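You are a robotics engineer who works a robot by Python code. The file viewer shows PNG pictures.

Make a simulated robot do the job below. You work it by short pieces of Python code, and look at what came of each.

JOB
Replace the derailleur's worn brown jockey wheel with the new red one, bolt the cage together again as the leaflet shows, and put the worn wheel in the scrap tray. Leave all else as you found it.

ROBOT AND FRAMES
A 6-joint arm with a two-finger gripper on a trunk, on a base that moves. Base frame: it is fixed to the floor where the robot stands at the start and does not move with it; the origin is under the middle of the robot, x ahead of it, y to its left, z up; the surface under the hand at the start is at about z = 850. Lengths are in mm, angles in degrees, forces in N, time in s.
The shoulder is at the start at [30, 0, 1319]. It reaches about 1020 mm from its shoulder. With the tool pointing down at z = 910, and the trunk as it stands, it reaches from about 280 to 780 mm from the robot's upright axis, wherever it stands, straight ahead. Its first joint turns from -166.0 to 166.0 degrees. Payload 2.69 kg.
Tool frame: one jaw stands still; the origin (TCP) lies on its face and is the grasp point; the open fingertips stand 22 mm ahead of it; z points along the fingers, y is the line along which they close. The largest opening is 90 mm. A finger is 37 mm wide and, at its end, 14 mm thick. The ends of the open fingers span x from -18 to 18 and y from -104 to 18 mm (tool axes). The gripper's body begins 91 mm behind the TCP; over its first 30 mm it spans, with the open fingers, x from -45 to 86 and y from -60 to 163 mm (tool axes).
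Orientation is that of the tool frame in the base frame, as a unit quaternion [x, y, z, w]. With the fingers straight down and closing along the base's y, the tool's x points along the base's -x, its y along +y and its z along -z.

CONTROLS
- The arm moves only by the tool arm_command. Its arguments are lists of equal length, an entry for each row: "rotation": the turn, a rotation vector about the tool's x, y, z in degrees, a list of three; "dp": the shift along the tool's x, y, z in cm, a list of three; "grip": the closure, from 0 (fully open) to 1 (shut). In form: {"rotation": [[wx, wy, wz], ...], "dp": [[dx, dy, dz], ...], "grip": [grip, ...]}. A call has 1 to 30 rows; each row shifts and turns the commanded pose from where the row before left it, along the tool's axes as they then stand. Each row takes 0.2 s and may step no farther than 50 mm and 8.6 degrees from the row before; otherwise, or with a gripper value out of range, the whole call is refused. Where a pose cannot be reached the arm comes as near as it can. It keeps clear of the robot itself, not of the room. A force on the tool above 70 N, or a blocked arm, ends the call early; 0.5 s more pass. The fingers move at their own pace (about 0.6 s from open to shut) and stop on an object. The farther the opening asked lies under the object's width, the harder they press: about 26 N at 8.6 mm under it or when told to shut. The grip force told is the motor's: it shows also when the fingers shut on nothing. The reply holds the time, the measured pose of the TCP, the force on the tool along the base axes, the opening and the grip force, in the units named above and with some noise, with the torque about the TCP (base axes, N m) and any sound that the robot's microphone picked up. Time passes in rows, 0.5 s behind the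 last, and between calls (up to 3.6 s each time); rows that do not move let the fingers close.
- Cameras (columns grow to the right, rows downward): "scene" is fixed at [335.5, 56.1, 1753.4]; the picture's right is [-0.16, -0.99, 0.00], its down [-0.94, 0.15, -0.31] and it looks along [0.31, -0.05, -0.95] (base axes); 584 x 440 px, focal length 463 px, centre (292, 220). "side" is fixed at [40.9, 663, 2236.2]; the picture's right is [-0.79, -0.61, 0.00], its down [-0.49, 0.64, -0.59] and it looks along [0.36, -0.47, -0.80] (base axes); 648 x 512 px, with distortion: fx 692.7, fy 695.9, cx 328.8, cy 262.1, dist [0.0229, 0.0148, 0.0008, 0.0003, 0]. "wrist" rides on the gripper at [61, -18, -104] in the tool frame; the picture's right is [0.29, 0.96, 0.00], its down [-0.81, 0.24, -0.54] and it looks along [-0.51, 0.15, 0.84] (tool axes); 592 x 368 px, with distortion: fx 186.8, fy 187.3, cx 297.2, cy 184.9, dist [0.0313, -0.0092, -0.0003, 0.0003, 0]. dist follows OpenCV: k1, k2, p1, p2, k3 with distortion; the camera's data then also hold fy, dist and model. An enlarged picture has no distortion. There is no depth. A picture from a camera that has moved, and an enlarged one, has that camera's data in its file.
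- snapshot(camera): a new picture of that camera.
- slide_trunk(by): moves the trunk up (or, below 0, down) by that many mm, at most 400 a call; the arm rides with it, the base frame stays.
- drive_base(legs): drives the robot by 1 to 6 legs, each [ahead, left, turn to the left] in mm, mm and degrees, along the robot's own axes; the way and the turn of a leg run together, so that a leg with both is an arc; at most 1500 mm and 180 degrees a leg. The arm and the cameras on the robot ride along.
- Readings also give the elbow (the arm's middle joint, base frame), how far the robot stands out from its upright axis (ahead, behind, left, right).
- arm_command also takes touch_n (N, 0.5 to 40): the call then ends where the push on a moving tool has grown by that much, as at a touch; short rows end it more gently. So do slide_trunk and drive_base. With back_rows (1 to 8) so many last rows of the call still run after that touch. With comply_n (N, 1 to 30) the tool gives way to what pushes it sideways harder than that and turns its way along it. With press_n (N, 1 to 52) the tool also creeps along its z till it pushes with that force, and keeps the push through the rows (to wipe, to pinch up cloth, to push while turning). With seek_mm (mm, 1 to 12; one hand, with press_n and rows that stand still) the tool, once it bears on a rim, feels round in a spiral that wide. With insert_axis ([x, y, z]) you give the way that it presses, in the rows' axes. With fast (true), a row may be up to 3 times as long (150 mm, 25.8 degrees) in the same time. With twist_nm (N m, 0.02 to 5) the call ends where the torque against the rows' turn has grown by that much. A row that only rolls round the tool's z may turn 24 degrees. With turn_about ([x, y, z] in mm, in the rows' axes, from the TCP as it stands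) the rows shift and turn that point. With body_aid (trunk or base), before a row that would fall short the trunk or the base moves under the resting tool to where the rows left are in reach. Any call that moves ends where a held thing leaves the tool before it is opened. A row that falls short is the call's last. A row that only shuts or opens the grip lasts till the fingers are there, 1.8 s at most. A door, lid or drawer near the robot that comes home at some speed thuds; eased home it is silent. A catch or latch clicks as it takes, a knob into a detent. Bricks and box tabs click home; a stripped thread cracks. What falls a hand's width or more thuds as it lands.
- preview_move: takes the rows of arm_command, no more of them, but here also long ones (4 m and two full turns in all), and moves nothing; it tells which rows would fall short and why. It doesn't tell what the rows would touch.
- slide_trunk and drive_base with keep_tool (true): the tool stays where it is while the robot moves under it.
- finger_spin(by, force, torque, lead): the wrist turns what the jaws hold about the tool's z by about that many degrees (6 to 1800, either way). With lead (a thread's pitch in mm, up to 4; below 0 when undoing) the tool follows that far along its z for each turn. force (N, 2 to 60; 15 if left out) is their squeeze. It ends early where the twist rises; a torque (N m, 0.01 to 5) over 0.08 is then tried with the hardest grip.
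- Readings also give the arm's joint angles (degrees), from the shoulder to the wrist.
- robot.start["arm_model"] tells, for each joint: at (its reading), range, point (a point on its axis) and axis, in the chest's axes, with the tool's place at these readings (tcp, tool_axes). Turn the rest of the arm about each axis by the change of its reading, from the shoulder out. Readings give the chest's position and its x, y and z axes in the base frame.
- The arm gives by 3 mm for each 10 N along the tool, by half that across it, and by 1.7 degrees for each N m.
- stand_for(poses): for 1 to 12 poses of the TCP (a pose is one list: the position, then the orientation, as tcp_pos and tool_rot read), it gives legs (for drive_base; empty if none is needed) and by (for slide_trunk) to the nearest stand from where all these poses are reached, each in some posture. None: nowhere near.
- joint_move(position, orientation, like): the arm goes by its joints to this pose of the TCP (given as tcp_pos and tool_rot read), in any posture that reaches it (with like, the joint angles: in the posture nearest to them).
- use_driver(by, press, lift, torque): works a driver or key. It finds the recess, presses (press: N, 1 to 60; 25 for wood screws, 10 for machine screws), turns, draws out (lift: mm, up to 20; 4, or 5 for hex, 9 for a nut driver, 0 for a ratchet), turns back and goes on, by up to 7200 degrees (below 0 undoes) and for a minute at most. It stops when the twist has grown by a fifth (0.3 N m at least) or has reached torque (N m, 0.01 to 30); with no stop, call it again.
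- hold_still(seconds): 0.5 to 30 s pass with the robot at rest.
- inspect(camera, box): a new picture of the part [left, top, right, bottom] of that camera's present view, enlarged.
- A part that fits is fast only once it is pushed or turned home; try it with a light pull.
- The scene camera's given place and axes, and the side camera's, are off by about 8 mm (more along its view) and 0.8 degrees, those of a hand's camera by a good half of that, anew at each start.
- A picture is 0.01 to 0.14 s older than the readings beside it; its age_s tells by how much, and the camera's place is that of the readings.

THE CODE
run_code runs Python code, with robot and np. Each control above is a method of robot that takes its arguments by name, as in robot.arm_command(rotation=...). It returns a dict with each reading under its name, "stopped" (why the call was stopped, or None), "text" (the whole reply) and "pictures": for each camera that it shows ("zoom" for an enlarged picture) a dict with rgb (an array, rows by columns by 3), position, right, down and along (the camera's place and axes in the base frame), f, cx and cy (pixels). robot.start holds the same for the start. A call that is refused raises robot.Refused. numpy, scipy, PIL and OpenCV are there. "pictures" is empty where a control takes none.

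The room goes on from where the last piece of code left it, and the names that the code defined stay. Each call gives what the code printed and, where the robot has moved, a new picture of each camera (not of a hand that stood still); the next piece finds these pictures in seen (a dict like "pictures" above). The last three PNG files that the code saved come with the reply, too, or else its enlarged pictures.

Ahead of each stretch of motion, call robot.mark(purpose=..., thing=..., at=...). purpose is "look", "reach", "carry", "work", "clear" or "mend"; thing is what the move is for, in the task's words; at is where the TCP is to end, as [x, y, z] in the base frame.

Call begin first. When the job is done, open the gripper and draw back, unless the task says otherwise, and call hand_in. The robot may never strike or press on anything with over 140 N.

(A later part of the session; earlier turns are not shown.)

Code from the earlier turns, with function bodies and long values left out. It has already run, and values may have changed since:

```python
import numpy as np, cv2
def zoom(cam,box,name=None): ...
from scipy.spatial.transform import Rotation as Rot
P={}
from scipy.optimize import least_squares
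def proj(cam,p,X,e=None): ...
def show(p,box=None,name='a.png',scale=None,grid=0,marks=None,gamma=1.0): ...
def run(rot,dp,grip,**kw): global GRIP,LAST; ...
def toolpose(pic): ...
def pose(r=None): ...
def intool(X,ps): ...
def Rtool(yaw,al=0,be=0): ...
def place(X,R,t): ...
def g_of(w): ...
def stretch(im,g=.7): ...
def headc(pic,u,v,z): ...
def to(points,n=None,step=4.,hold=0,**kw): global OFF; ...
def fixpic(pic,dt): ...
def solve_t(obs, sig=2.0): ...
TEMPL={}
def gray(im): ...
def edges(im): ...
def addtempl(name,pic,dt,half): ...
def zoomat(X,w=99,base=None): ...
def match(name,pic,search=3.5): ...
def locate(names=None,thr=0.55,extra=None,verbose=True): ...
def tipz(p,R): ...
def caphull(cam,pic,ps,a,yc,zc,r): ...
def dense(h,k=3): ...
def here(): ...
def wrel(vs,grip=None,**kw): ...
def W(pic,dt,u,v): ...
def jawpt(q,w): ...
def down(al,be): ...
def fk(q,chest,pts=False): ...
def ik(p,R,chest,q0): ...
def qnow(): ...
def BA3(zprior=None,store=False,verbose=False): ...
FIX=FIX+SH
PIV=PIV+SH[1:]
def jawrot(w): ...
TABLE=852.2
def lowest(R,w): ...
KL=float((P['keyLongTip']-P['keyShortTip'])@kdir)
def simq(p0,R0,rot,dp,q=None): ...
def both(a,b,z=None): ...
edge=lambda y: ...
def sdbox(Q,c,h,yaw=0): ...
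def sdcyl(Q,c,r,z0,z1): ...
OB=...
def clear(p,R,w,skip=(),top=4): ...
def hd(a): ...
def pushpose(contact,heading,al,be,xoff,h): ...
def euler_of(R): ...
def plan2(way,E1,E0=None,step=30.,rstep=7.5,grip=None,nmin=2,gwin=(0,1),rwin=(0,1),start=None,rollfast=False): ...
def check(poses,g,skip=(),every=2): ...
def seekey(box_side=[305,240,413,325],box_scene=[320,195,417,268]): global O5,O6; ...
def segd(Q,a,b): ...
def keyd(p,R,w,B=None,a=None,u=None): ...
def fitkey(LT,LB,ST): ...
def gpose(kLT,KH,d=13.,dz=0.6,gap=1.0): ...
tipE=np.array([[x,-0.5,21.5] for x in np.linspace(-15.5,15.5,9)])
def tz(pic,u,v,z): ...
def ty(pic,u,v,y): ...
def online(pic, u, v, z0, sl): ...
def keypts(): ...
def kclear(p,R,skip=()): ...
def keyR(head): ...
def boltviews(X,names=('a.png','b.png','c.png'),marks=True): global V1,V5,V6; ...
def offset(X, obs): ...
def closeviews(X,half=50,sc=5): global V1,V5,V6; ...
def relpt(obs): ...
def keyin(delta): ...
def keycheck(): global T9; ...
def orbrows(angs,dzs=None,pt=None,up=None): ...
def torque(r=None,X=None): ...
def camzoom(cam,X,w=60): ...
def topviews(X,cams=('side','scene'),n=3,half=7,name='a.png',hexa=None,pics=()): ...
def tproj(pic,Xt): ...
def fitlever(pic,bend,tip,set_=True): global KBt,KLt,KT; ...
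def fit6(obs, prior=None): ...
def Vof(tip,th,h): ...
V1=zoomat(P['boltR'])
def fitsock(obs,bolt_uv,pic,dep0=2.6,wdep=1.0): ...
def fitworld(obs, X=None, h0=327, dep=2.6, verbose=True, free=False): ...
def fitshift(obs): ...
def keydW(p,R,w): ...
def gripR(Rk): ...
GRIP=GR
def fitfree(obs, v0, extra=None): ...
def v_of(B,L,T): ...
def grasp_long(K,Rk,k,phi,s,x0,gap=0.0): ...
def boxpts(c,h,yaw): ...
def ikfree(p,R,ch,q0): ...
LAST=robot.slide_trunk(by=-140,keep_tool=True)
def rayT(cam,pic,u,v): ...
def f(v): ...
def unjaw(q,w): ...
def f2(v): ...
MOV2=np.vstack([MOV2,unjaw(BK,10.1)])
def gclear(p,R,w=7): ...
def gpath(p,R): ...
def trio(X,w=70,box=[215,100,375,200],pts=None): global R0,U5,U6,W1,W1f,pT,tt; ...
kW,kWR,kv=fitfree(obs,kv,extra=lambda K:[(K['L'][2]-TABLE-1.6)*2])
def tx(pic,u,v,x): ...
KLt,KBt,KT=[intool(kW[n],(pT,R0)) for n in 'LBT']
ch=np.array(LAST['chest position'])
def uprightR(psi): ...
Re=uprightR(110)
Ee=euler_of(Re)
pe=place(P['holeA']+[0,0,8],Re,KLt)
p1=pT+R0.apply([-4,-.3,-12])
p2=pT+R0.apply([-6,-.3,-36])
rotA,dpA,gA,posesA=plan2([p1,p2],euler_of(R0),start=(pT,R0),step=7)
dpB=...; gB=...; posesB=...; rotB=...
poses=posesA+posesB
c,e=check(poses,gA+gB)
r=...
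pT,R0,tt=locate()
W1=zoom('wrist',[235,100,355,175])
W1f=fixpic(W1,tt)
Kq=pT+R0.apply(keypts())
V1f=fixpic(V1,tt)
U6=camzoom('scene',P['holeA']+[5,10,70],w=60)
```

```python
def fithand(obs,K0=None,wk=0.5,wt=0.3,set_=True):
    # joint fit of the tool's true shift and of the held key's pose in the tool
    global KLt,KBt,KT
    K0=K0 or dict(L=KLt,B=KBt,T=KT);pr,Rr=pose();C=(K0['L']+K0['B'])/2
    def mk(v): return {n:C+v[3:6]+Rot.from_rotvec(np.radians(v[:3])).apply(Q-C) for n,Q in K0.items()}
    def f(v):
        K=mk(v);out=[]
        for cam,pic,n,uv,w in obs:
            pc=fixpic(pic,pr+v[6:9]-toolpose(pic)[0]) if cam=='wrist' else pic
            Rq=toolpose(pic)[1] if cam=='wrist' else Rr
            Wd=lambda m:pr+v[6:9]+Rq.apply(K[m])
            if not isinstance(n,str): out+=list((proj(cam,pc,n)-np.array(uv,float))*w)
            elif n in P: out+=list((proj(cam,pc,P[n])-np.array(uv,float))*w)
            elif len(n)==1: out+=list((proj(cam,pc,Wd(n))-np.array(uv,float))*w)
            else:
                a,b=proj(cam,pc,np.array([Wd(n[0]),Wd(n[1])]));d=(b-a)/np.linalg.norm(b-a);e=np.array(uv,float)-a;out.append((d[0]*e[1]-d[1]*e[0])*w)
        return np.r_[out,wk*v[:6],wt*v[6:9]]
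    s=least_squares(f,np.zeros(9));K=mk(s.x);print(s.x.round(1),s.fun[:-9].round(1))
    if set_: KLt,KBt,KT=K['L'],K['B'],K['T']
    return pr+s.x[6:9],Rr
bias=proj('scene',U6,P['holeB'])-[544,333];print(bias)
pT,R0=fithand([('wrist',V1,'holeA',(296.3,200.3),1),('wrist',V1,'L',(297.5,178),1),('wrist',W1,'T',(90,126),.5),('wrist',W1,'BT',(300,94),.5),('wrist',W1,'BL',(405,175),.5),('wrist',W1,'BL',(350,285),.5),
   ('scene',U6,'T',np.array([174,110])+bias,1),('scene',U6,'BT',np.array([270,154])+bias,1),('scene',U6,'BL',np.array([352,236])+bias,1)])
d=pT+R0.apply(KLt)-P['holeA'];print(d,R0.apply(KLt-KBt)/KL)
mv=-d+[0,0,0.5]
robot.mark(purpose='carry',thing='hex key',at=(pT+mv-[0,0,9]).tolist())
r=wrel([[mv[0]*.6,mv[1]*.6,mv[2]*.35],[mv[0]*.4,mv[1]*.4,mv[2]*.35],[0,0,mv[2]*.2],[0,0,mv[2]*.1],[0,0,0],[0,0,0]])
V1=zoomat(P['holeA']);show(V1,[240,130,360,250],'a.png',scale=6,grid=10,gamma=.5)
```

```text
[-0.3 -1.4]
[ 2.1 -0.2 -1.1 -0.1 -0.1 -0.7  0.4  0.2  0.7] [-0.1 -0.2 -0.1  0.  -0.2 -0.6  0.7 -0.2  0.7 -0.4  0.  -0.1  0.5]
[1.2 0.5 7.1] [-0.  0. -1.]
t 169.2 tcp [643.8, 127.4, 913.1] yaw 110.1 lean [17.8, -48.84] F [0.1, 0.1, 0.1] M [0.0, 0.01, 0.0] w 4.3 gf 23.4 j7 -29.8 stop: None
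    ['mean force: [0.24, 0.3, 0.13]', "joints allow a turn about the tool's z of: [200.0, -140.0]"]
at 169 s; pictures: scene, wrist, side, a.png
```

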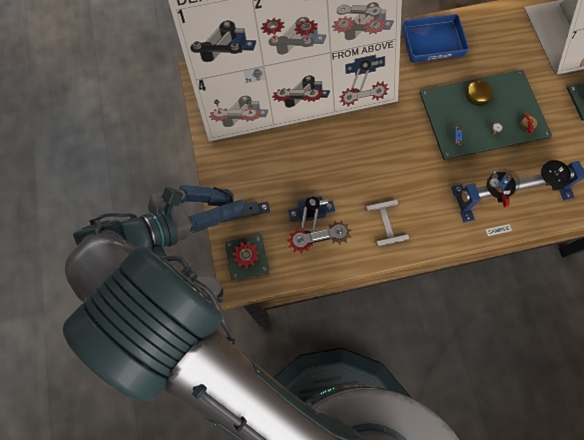

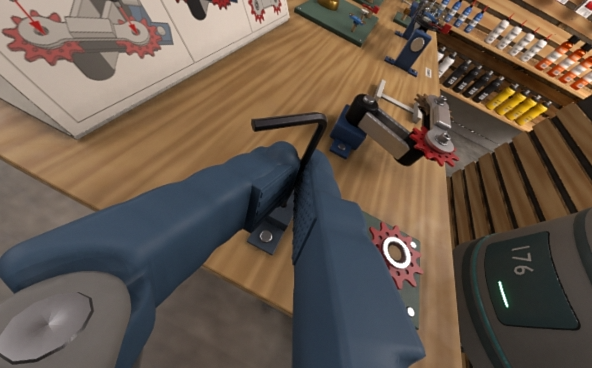

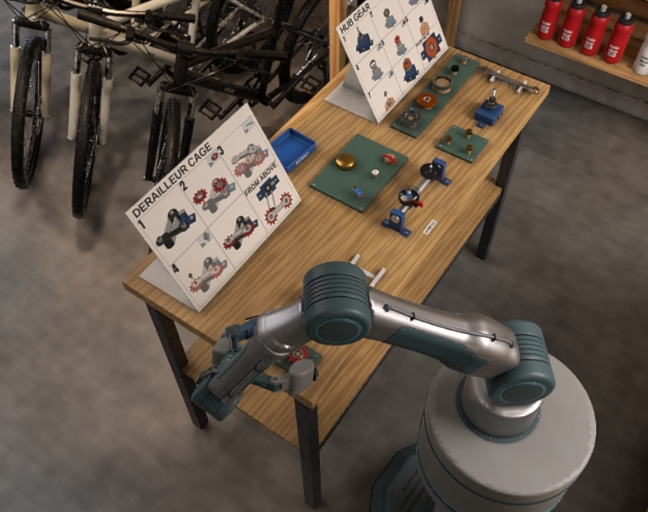

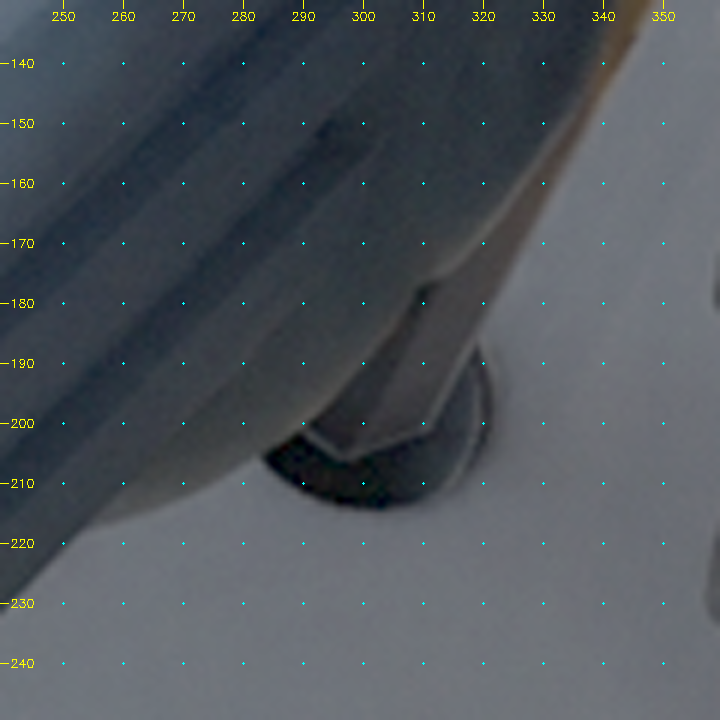

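```python
z0=LAST['tcp_pos'][2];cor=R0.apply([0,-.3,0])
r=wrel([cor+[0,0,-1.2]]+[[0,0,-1.6]]*8+[[0,0,0]],touch_n=2.5)
print('sank',z0-r['tcp_pos'][2])
pT,R0,tt=locate()
V1=zoomat(P['holeA']);show(V1,[220,100,380,260],'a.png',scale=4,grid=10,gamma=.5)
W2=zoom('wrist',[235,100,355,175]);show({'rgb':np.vstack([W1['rgb'][40:260],W2['rgb'][40:260]])},None,'b.png',scale=2,grid=20,gamma=.55)
U6b=camzoom('scene',P['holeA']+[5,10,70],w=60);show(U6b,None,'c.png',scale=2,grid=20,gamma=.6)
print(pT+R0.apply(KLt)-P['holeA'])
```

```text
t 171.7 tcp [643.9, 127.7, 900.4] yaw 110.0 lean [17.84, -48.88] F [0.9, -0.6, 2.0] M [-0.02, -0.04, -0.01] w 4.3 gf 24.0 j7 -28.8 stop: stopped in row 10: the force on the tool changed by as much as was asked; the commanded pose now lies on the row's line, as far along as the tool got
    ["joints allow a turn about the tool's z of: [200.0, -140.0]", "stopped in row 10: the force on the tool changed by as much as was asked; the commanded pose now lies on the row's line, as far along as the tool got"]
sank 12.700000000000045
fix [0. 0. 0.] [] []
[ -1.5   0.1 -11.2]
at 172 s; pictures: scene, wrist, side, a.png, b.png, c.png
```

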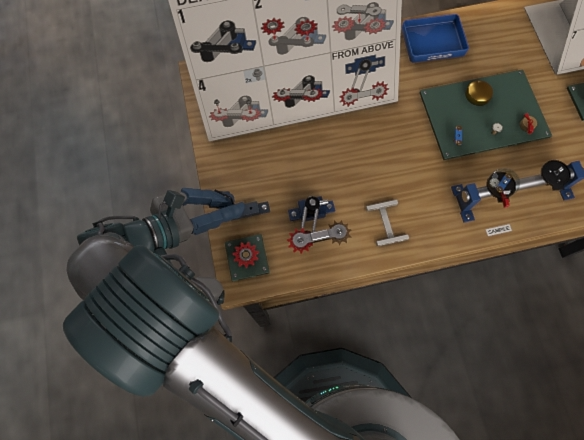

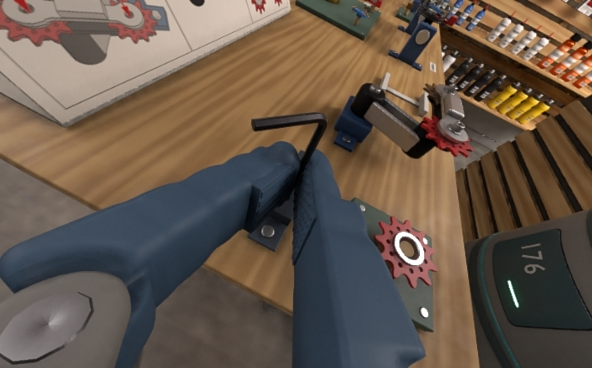

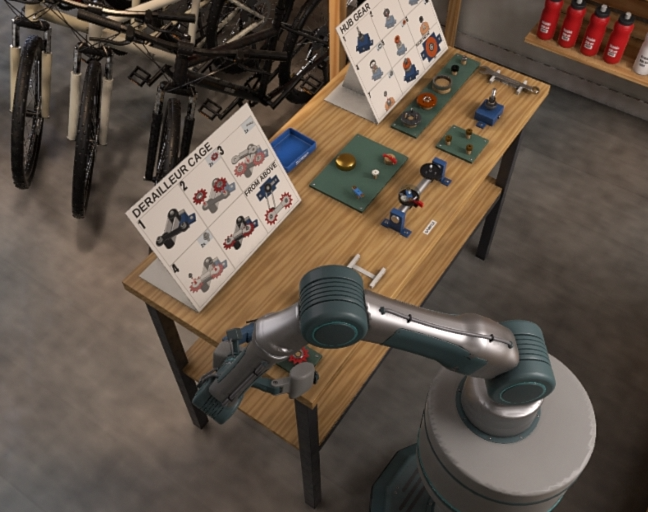

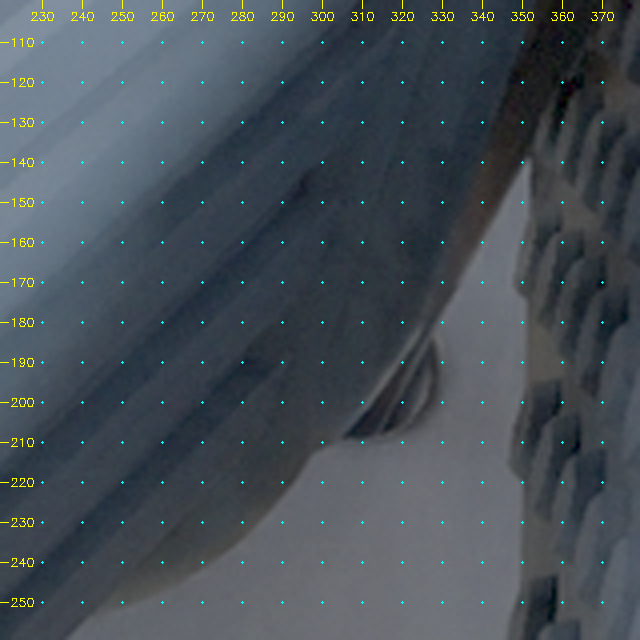

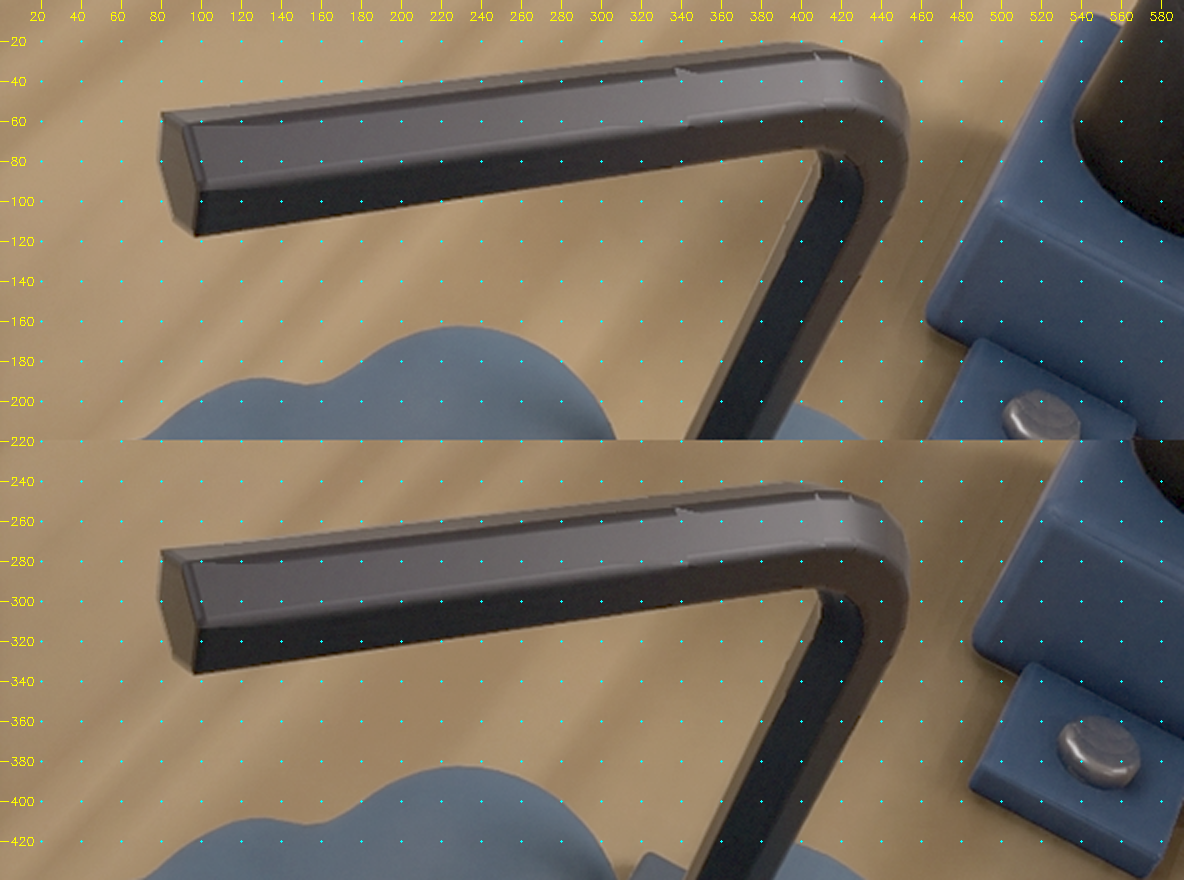

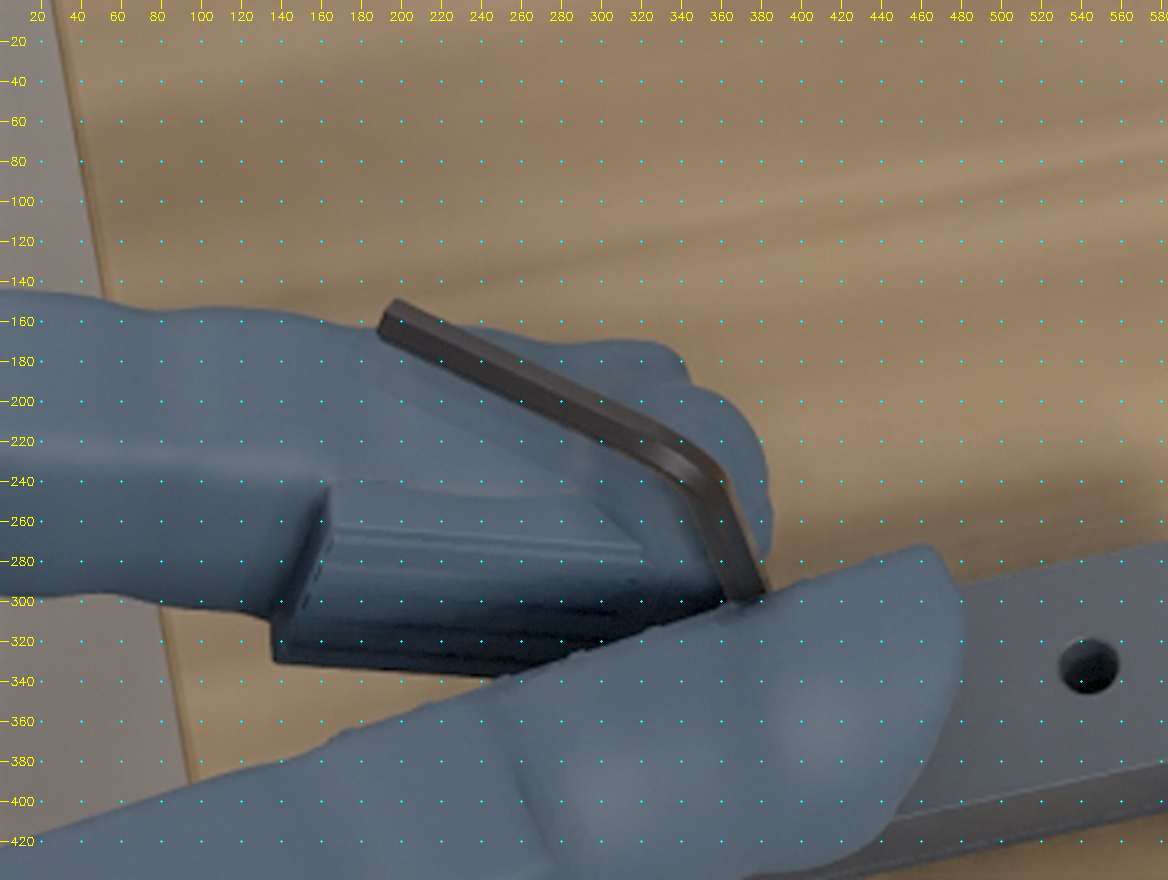

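```python
pT=pT+[1.2,0,-0.6]
kW={n:pT+R0.apply(Q) for n,Q in zip('LBT',(KLt,KBt,KT))};u=kW['T']-kW['B'];hS=np.degrees(np.arctan2(u[1],u[0]));print(kW,hS)
kUp=dict(kW)
Rl=Rot.from_rotvec(np.radians(8)*hd(hS+90));piv=P['holeA']-[0,0,6]
kLe={n:piv+Rl.apply(Q-piv) for n,Q in kW.items()};print(kLe)
def kd2(p,R,w):
    global kW
    out=[]
    for kW in (kUp,kLe): out.append(keydW(p,R,w))
    return min(out)
Eg=np.array([hS,0,6.]);Rg=Rtool(*Eg);pre=place(kLe['B'],Rg,[0,-5,21.5+22])
back=pT+R0.apply([0,2,-62])
rotA,dpA,gA,posesA=plan2([pT+R0.apply([0,1.2,-8]),back],euler_of(R0),start=(pT,R0),step=14,grip=g_of(16),gwin=(0,.01))
GR=GRIP;GRIP=gA[-1]
rotB,dpB,gB,posesB=plan2([back+R0.apply([12,0,-14]),back+[0,8,55],pre+[-8,22,12],pre],Eg,start=(back,R0),step=18,rstep=7.5,rwin=(.15,.95));GRIP=GR
print([kd2(p,R,16) for p,R in posesA+posesB]);c,e=check(posesA+posesB,gA+gB)
assert min(kd2(p,R,16) for p,R in posesB)>6 and e<.5
robot.mark(purpose='clear',thing='hex key',at=back.tolist())
r=run([[0,0,0]]*2+list(rotA),[[0,0,0]]*2+list(dpA),[gA[-1]]*2+gA)
robot.mark(purpose='reach',thing='hex key',at=place(kLe['B'],Rg,[0,-1.5,-6]).tolist())
if not r['stopped']: r=run(rotB,dpB,gB)
KPw=np.vstack([np.linspace(kLe['L'],kLe['B'],24),np.linspace(kLe['B'],kLe['T'],12)])
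trio(P['holeA']+[10,10,50],w=80,box=[215,110,375,210])
```

```text
{'L': array([649.2, 121.1, 854.8]), 'B': array([649.3, 121. , 947. ]), 'T': array([668.6, 148.5, 947. ])} 55.01776570857772
{'L': array([648.8, 120.5, 854.8]), 'B': array([656.2, 130.8, 946.2]), 'T': array([675.3, 158.1, 941.5])}
[np.float64(-0.3), np.float64(0.6), np.float64(8.3), np.float64(9.7), np.float64(14.4), np.float64(19.4), np.float64(21.5), np.float64(24.4), np.float64(27.4), np.float64(28.4), np.float64(30.6), np.float64(33.0), np.float64(35.8), np.float64(38.4), np.float64(39.2), np.float64(38.2), np.float64(36.5), np.float64(36.1), np.float64(36.0), np.float64(31.8), np.float64(27.2), np.float64(22.7), np.float64(18.5)]
rows 23 clear (14.5, 'fix', 'holder', 0) ik err 0.0 end q [-20.   30.1  96.   -3.8  59.1 -32.9] min|j6| 59.0 max dq [2.8 1.7 2.5 5.1 4.1 1.7]
t 174.1 tcp [622.7, 179.2, 926.3] yaw 109.9 lean [17.65, -48.91] F [0.4, -1.0, 0.1] M [-0.02, 0.02, -0.02] w 15.9 gf 0.1 j7 -31.3 stop: None
    ["joints allow a turn about the tool's z of: [200.0, -140.0]"]
t 177.9 tcp [654.9, 136.4, 990.0] yaw 55.2 lean [-3.39, -4.87] F [0.5, -0.2, -0.1] M [-0.01, -0.03, 0.0] w 15.9 gf 0.0 j7 -32.7 stop: None
    ["joints allow a turn about the tool's z of: [200.0, -140.0]"]
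fix [ 0.1  0.6 -0.4] [('holeA', 0.69), ('holeB', 0.81), ('hldR', 0.66), ('g2', 0.61), ('g1', 0.58), ('g3', 0.6)] [0.  0.7 0.5 0.6 1.  0.3]
at 178 s; pictures: scene, wrist, side, a.png, b.png, c.png
```

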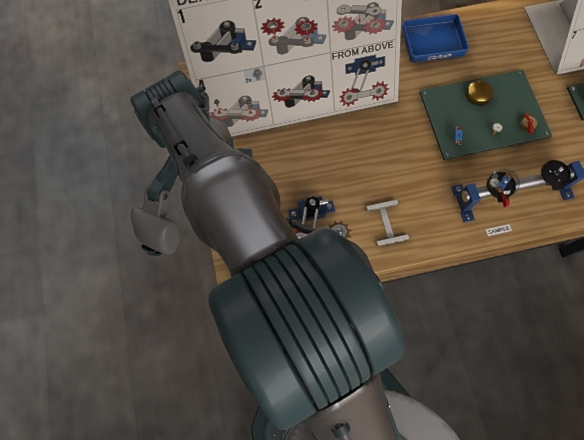

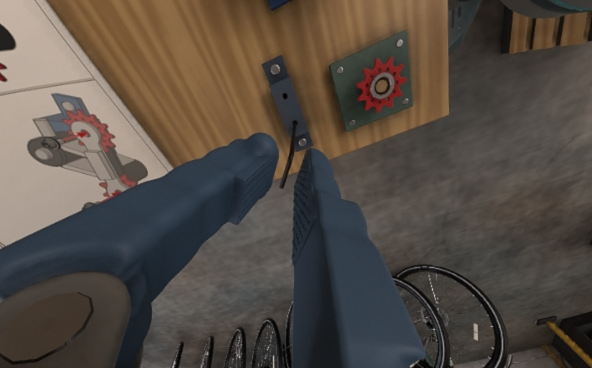

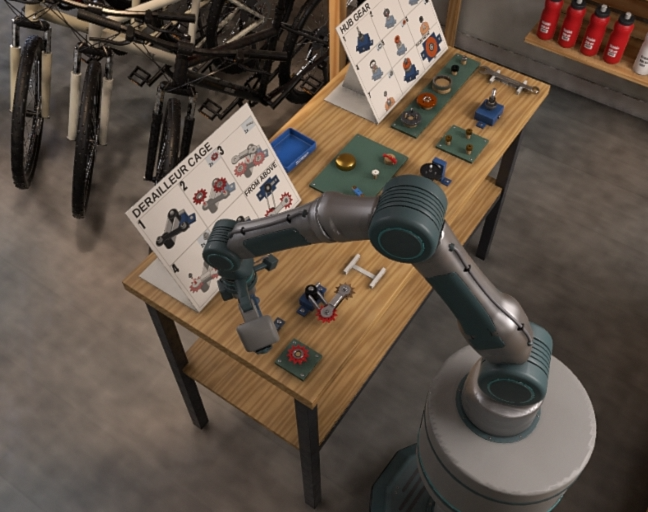

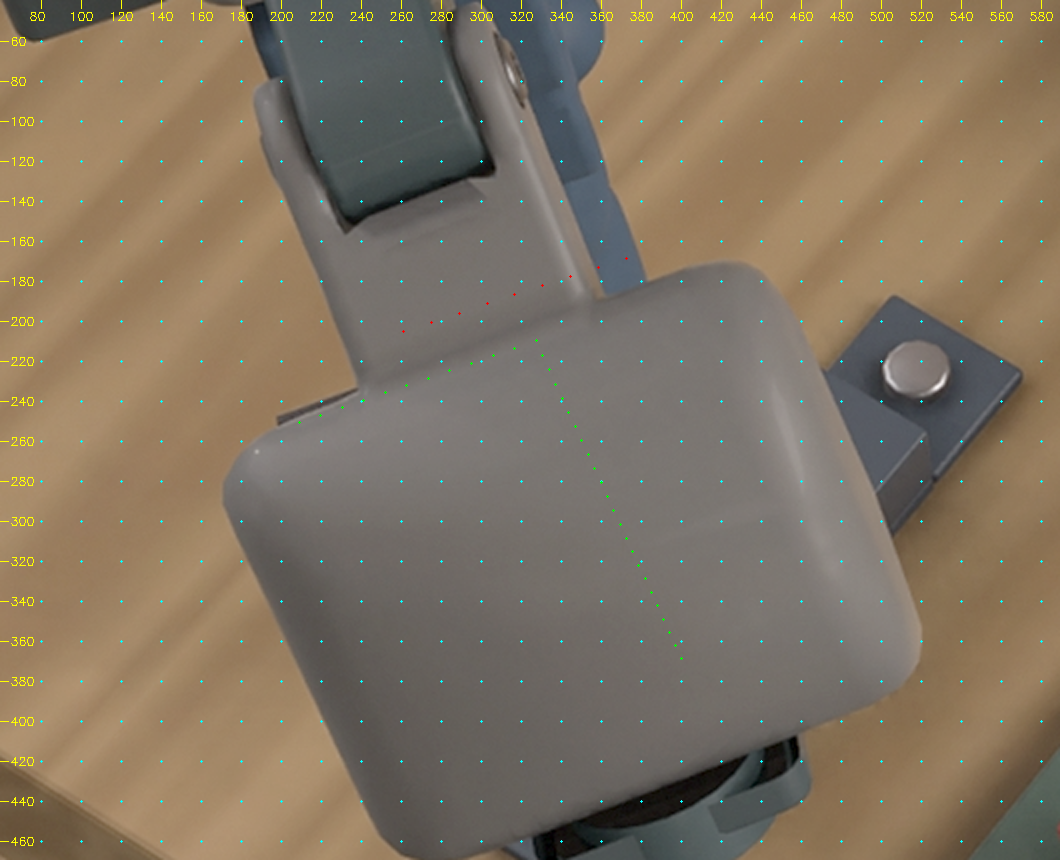

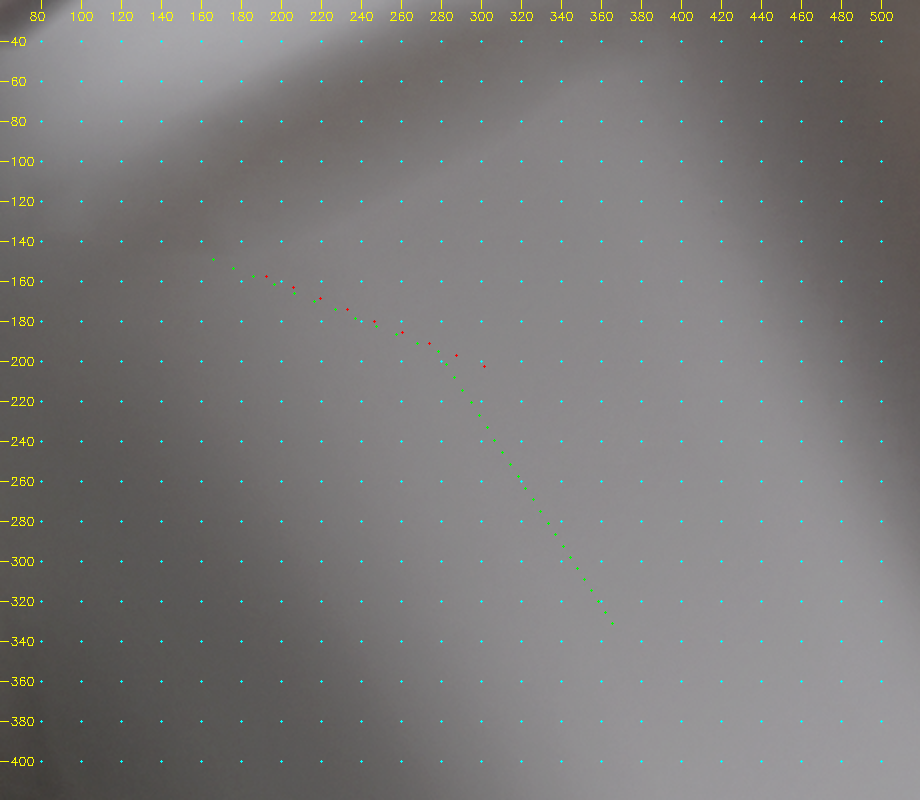

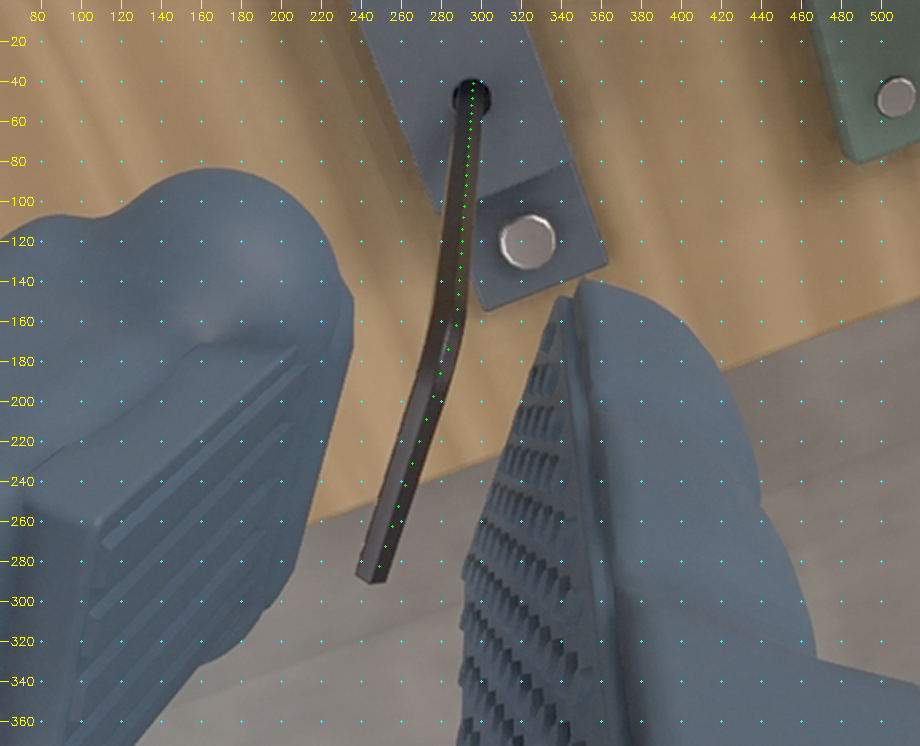

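```python
import inspect as _ins
names=['zoom','show','proj','tray','tproj','toolpose','pose','locate','zoomat','camzoom','closeviews','trio','fithand','fitfree','v_of','keypts','kclear','keydW','orbrows','torque','Rtool','euler_of','place','intool','g_of','plan2','rows_from','check','run','rel','wrel','brief','clear','topviews','offset']
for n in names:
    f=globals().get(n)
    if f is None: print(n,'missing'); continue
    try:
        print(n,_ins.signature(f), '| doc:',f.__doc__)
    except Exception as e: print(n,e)
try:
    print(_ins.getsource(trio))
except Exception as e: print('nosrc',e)
print(pose())
print(kLe, kW)
print(LAST.keys() if isinstance(LAST,dict) else type(LAST))
```

```text
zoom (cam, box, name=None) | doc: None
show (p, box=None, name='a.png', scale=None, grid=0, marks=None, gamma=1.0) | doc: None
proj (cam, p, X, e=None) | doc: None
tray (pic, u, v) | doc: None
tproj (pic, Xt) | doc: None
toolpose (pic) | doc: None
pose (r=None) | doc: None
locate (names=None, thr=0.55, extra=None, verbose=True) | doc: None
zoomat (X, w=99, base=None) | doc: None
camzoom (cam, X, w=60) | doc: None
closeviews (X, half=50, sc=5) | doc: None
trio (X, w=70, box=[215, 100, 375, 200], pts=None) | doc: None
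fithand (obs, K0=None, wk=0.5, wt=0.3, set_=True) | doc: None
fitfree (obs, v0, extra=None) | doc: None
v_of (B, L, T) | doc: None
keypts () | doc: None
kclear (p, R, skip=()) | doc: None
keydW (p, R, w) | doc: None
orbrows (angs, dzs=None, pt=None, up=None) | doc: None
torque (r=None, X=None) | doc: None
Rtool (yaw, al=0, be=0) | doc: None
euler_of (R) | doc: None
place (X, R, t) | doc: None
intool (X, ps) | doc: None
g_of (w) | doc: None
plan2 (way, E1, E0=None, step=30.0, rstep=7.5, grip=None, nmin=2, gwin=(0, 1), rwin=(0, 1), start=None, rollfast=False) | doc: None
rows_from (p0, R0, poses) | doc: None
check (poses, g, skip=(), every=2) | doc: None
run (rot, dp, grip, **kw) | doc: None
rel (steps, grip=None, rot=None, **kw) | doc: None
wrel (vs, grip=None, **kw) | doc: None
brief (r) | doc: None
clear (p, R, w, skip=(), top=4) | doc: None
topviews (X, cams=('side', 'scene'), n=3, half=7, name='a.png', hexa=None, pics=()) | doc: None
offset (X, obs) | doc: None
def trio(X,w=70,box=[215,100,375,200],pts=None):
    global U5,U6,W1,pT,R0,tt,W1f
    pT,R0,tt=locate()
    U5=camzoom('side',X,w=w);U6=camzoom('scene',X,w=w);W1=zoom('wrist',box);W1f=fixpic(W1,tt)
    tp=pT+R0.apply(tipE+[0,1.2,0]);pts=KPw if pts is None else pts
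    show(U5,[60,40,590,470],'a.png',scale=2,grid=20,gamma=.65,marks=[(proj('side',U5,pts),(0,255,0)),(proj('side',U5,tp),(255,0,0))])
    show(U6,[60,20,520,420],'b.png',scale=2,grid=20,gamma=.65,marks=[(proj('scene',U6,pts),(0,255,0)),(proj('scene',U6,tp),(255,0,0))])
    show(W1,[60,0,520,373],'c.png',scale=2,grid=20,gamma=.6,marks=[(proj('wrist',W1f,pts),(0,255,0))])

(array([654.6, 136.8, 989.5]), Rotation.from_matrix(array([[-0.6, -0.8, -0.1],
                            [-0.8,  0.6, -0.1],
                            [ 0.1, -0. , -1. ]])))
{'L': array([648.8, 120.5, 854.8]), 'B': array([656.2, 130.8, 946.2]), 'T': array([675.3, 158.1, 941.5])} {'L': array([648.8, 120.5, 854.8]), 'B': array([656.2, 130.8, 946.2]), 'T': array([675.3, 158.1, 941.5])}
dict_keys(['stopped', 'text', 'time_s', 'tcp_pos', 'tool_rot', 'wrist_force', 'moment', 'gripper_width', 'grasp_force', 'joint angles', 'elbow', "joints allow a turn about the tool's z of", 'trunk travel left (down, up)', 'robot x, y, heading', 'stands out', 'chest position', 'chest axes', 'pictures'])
at 178 s; pictures: none, as the robot has not moved
```

```python
np.set_printoptions(precision=1,suppress=True)
print({k:v for k,v in P.items()})
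print(OB if not isinstance(OB,dict) else {k:v for k,v in OB.items()})
print(tipE, FIX.shape, MOV2.shape if hasattr(MOV2,'shape') else MOV2)
print(LAST['text'])
```

```text
{'boltL': array([555.5,   7.5, 924.9]), 'boltR': array([559.8, -66.8, 924.8]), 'pivot': array([629.9, -29.5, 903.9]), 'blueL': array([627.4,   7.3, 858.4]), 'blueR': array([631.8, -66.8, 858.2]), 'holeA': array([649.5, 121. , 866.5]), 'holeB': array([651.1,  90.9, 866.5]), 'hldL': array([647.9, 147.9, 856.1]), 'hldR': array([652.6,  63.8, 855.9]), 'peg': array([554.7, 113.2, 879.3]), 'g1': array([584.1, 143.4, 860.6]), 'g2': array([587.2,  86.5, 860.4]), 'g3': array([525.2,  82.9, 860.1]), 'g4': array([521.9, 139.7, 860.1]), 'keyShortTip': array([ 617.7, -167.2,  865.9]), 'keyBend': array([ 611.1, -202. ,  870.2]), 'keyMid': array([ 569.9, -196.8,  867.1]), 'keyLongTip': array([ 522.9, -192.7,  865. ]), 'rail1L': array([ 614.3, -140.9,  869.6]), 'rail1R': array([ 617.7, -205.2,  869.1]), 'rail2L': array([ 539.1, -144. ,  872.1]), 'rail2R': array([ 542.9, -208.9,  869.9]), 'sampleScrewNear': array([ 565. , -338.5,  856.6]), 'bellG1': array([ 703. , -330.9,  861.8]), 'bellG2': array([ 712.5, -551.3,  863.9]), 'bellG3': array([ 855.7, -323.1,  859.8]), 'whitegear': array([ 736.6, -441.7,  880.9]), 'sampleR': array([ 575.8, -549.7,  859.9]), 'trayFR': array([1035.4, -442.9,  872.2]), 'trayNR': array([ 940.1, -438.5,  875.1]), 'trayNL': array([ 940.9, -313. ,  877.9])}
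{'bench': <function <lambda> at 0x7fb56030f240>, 'rail far': <function <lambda> at 0x7fb56030d4e0>, 'rail near': <function <lambda> at 0x7fb56030dbc0>, 'cross': <function <lambda> at 0x7fb56030d120>, 'wheelR': <function <lambda> at 0x7fb56030d300>, 'wheelL': <function <lambda> at 0x7fb56030d620>, 'discR': <function <lambda> at 0x7fb56030d080>, 'discL': <function <lambda> at 0x7fb56030d3a0>, 'rib': <function <lambda> at 0x7fb56030d940>, 'headR': <function <lambda> at 0x7fb56030dc60>, 'headL': <function <lambda> at 0x7fb56030dda0>, 'pivot': <function <lambda> at 0x7fb56036f7e0>, 'blue': <function <lambda> at 0x7fb56036f2e0>, 'links': <function <lambda> at 0x7fb56036f740>, 'holder': <function <lambda> at 0x7fb56030e200>, 'newwheel': <function <lambda> at 0x7fb56030dd00>, 'green': <function <lambda> at 0x7fb56030e3e0>, 'pin': <function <lambda> at 0x7fb56036fb00>, 'tab': <function <lambda> at 0x7fb56036eca0>, 'leaflet': <function <lambda> at 0x7fb560125580>}
[[-15.5  -0.5  21.5]
 [-11.6  -0.5  21.5]
 [ -7.8  -0.5  21.5]
 [ -3.9  -0.5  21.5]
 [  0.   -0.5  21.5]
 [  3.9  -0.5  21.5]
 [  7.8  -0.5  21.5]
 [ 11.6  -0.5  21.5]
 [ 15.5  -0.5  21.5]] (2822, 3) (6947, 3)
time_s: 177.9
tcp_pos: [654.9, 136.4, 990.0]
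tool_rot: [-0.463, 0.885, -0.024, -0.046]
wrist_force: [0.5, -0.2, -0.1]
moment: [-0.01, -0.03, 0.0]
gripper_width: 15.9
grasp_force: 0.0
joint angles: [-20.4, 29.2, 0.0, 96.5, -3.9, 59.0, -32.7]
elbow: [359.3, 42.2, 1414.9]
joints allow a turn about the tool's z of: [200.0, -140.0]
trunk travel left (down, up): [-150.0, 390.0]
robot x, y, heading: [111.1, -41.2, 0.2]
stands out: [617.0, 270.0, 314.0, 270.0]
chest position: [114.5, -39.1, 1081.3]
chest axes: [[1.0, 0.0, -0.0031], [0.0, 1.0, -0.001], [0.0031, 0.001, 1.0]]
at 178 s; pictures: none, as the robot has not moved
```

```python
print({k:len(v) for k,v in TEMPL.items()}, PIV)
for cam,n in (('wrist','a.png'),('side','b.png'),('scene','c.png')):
    s=robot.snapshot(camera=cam)['pictures'][cam];show(s,None,n,scale=2 if cam!='side' else 2,gamma=.8)
```

```text
{'blueR': 2, 'pivot': 2, 'boltL': 3, 'peg': 2, 'holeA': 2, 'holeB': 2, 'hldR': 2, 'boltR': 4, 'g2': 3, 'g1': 2, 'keyMid': 1, 'g3': 1} [-46.8 -84.5]
at 178 s; pictures: a.png, b.png, c.png
```

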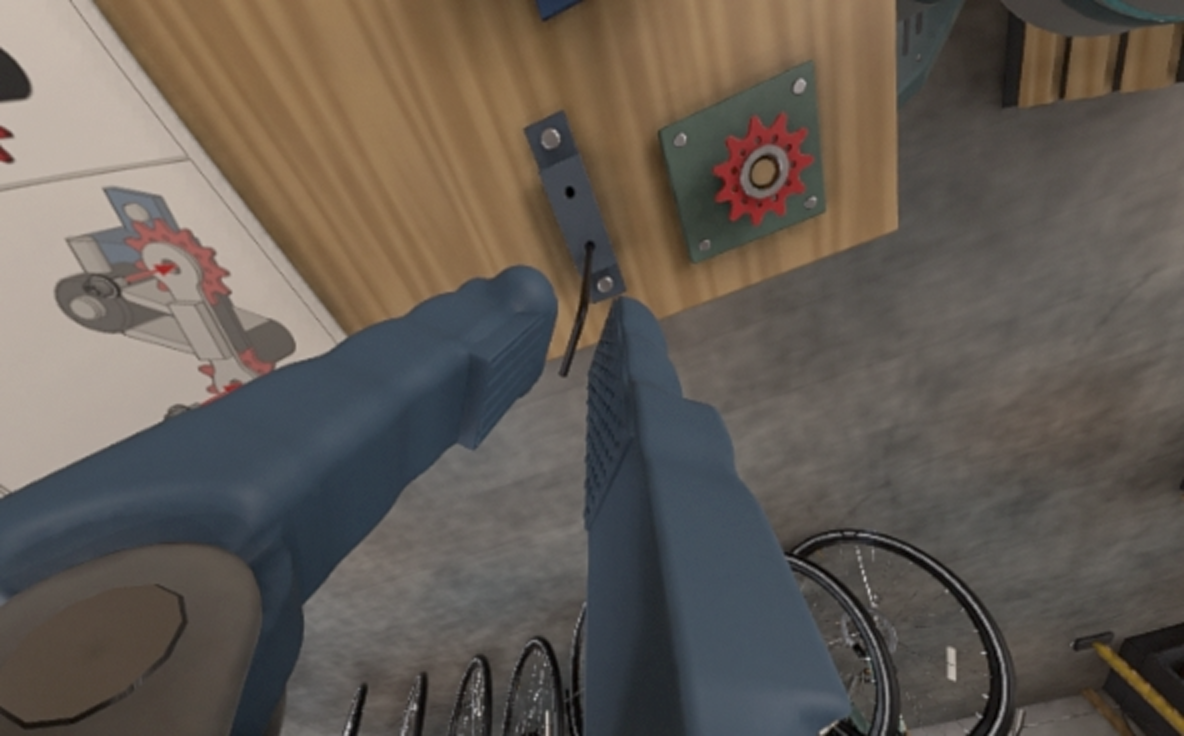

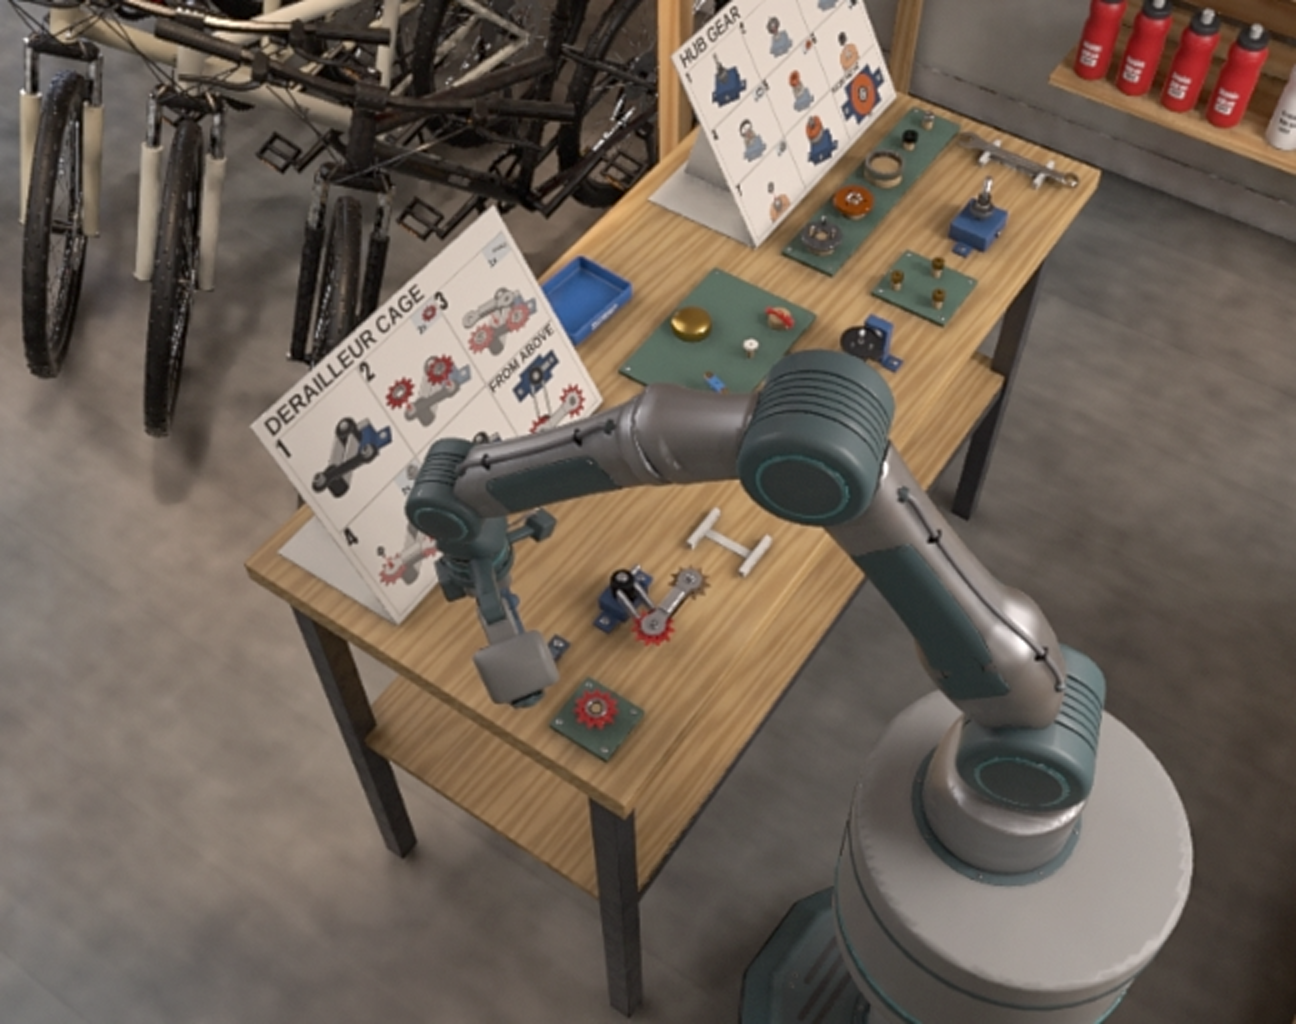

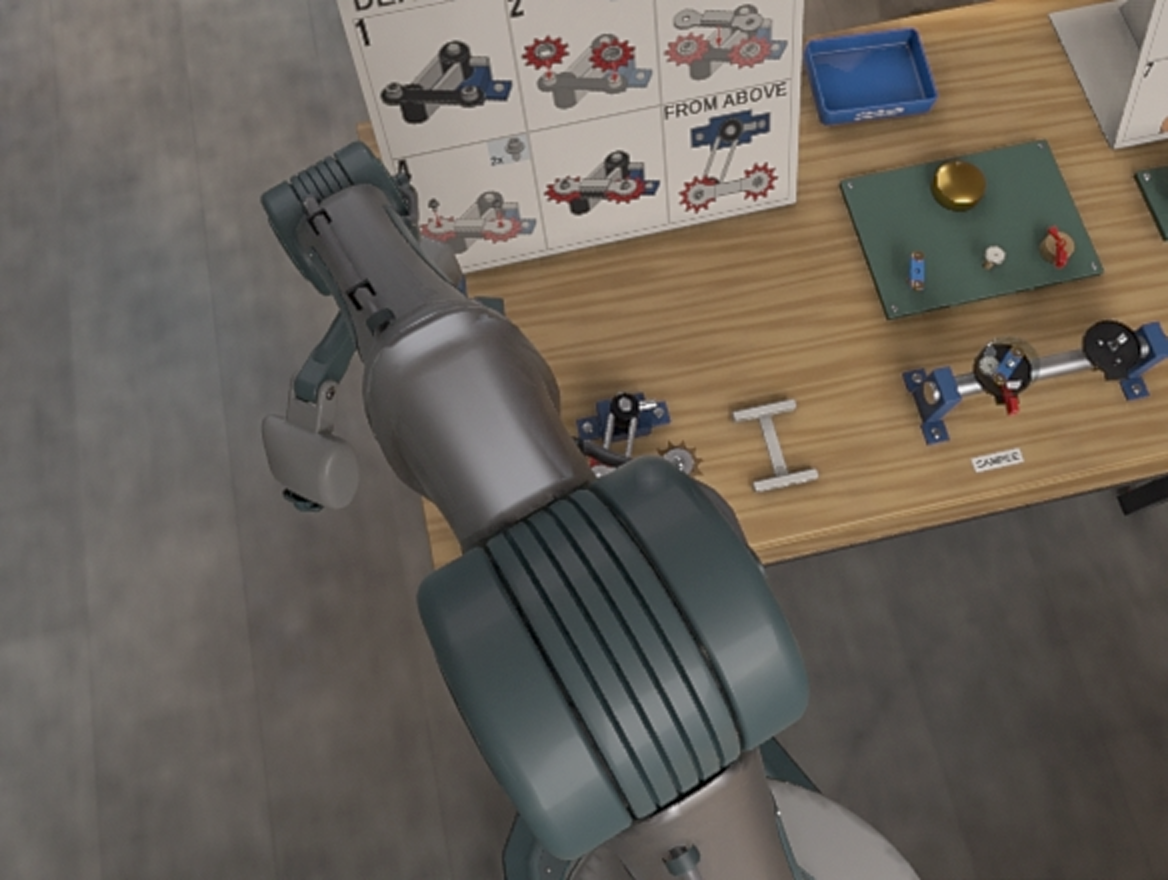

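```python
pT,R0,tt=locate()
print(pT,euler_of(R0))
W1=zoom('wrist',[215,110,375,210]);W1f=fixpic(W1,tt)
KPw=np.vstack([np.linspace(kW['L'],kW['B'],20),np.linspace(kW['B'],kW['T'],8)])
show(W1,[160,0,420,373],'a.png',scale=3,grid=20,gamma=.55,marks=[(proj('wrist',W1f,KPw),(0,255,0)),(proj('wrist',W1f,P['holeA']),(255,0,0))])
Rg=Rtool(55,0,7.9)
print('key in tool dir',Rg.inv().apply(kW['L']-kW['B']),Rg.inv().apply(kW['T']-kW['B']))
pg=place(kW['B'],Rg,[0,-4.5,-5.5]);print(pg, pg-tt)
print([intool(kW[n],(pT,R0)).round(1) for n in 'LBT'])
rot,dp,g,poses=plan2([pg-tt],(55,0,7.9),step=12)
print([keydW(p+tt,R,16) for p,R in poses]);check(poses,g)
```

```text
fix [ 0.1  0.6 -0.4] [('holeA', 0.68), ('holeB', 0.8), ('hldR', 0.66), ('g2', 0.61), ('g1', 0.57), ('g3', 0.6)] [0.1 0.7 0.5 0.6 1.  0.3]
[654.7 137.4 989.1] [55.2 -0.   5.9]
key in tool dir [ 0.1  0.1 92.3] [-33.6   0.    0. ]
[652.1 132.8 940.7] [652.  132.2 941.1]
[array([  3.4,  -4.7, 135.4]), array([ 0.1, -5. , 43.2]), array([-33.5,  -5.1,  44.4])]
[np.float64(13.3), np.float64(3.7), np.float64(2.0), np.float64(1.9), np.float64(1.8)]
rows 5 clear (51.9, 'fix', 'holder', 4) ik err 0.0 end q [-20.2  34.   97.8  -5.3  54.9 -31.5] min|j6| 55.0 max dq [0.  1.  0.4 0.4 1.  0.4]
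at 178 s; pictures: a.png
```

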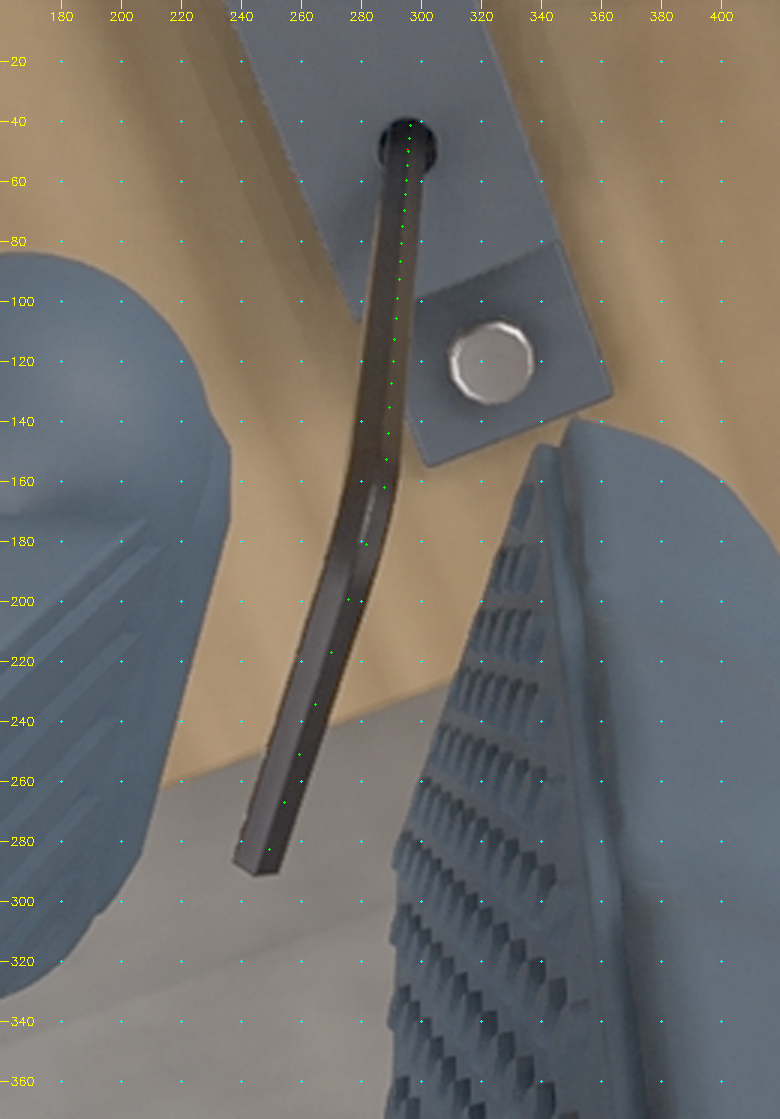

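```python
pg=place(kW['B'],Rg,[0,-3.0,-5.5])
robot.mark(purpose='reach',thing='hex key',at=[float(v) for v in pg])
rot,dp,g,poses=plan2([pg-tt],(55,0,7.9),step=12)
r=run(rot,dp,g)
W0f=W1f
pT,R0,tt=locate();print(pT,euler_of(R0))
print([intool(kW[n],(pT,R0)).round(1) for n in 'LBT'])
W1=zoom('wrist',[215,110,375,260]);W1f=fixpic(W1,tt)
show(W1,None,'a.png',scale=2,grid=20,gamma=.55,marks=[(proj('wrist',W1f,KPw),(0,255,0)),(proj('wrist',W1f,P['holeA']),(255,0,0))]);print(W1['rgb'].shape)
```

```text
t 179.4 tcp [650.6, 131.1, 940.5] yaw 54.9 lean [-4.4, -6.15] F [0.1, 0.1, -0.1] M [0.01, 0.02, 0.01] w 15.9 gf 0.1 j7 -31.2 stop: None
    ["joints allow a turn about the tool's z of: [200.0, -140.0]"]
fix [-0.5  2.2 -2.2] [('holeA', 0.66), ('holeB', 0.83), ('hldR', 0.67), ('g2', 0.58), ('g1', 0.57), ('g3', 0.58)] [0.7 1.4 2.1 0.4 0.9 1.3]
[652.3 131.7 939.8] [55.   0.1  7.6]
[array([-0.2, -3.7, 85.7]), array([-0.7, -3.7, -6.6]), array([-34.3,  -3.7,  -6.4])]
(373, 592, 3)
at 179 s; pictures: scene, wrist, side, a.png
```

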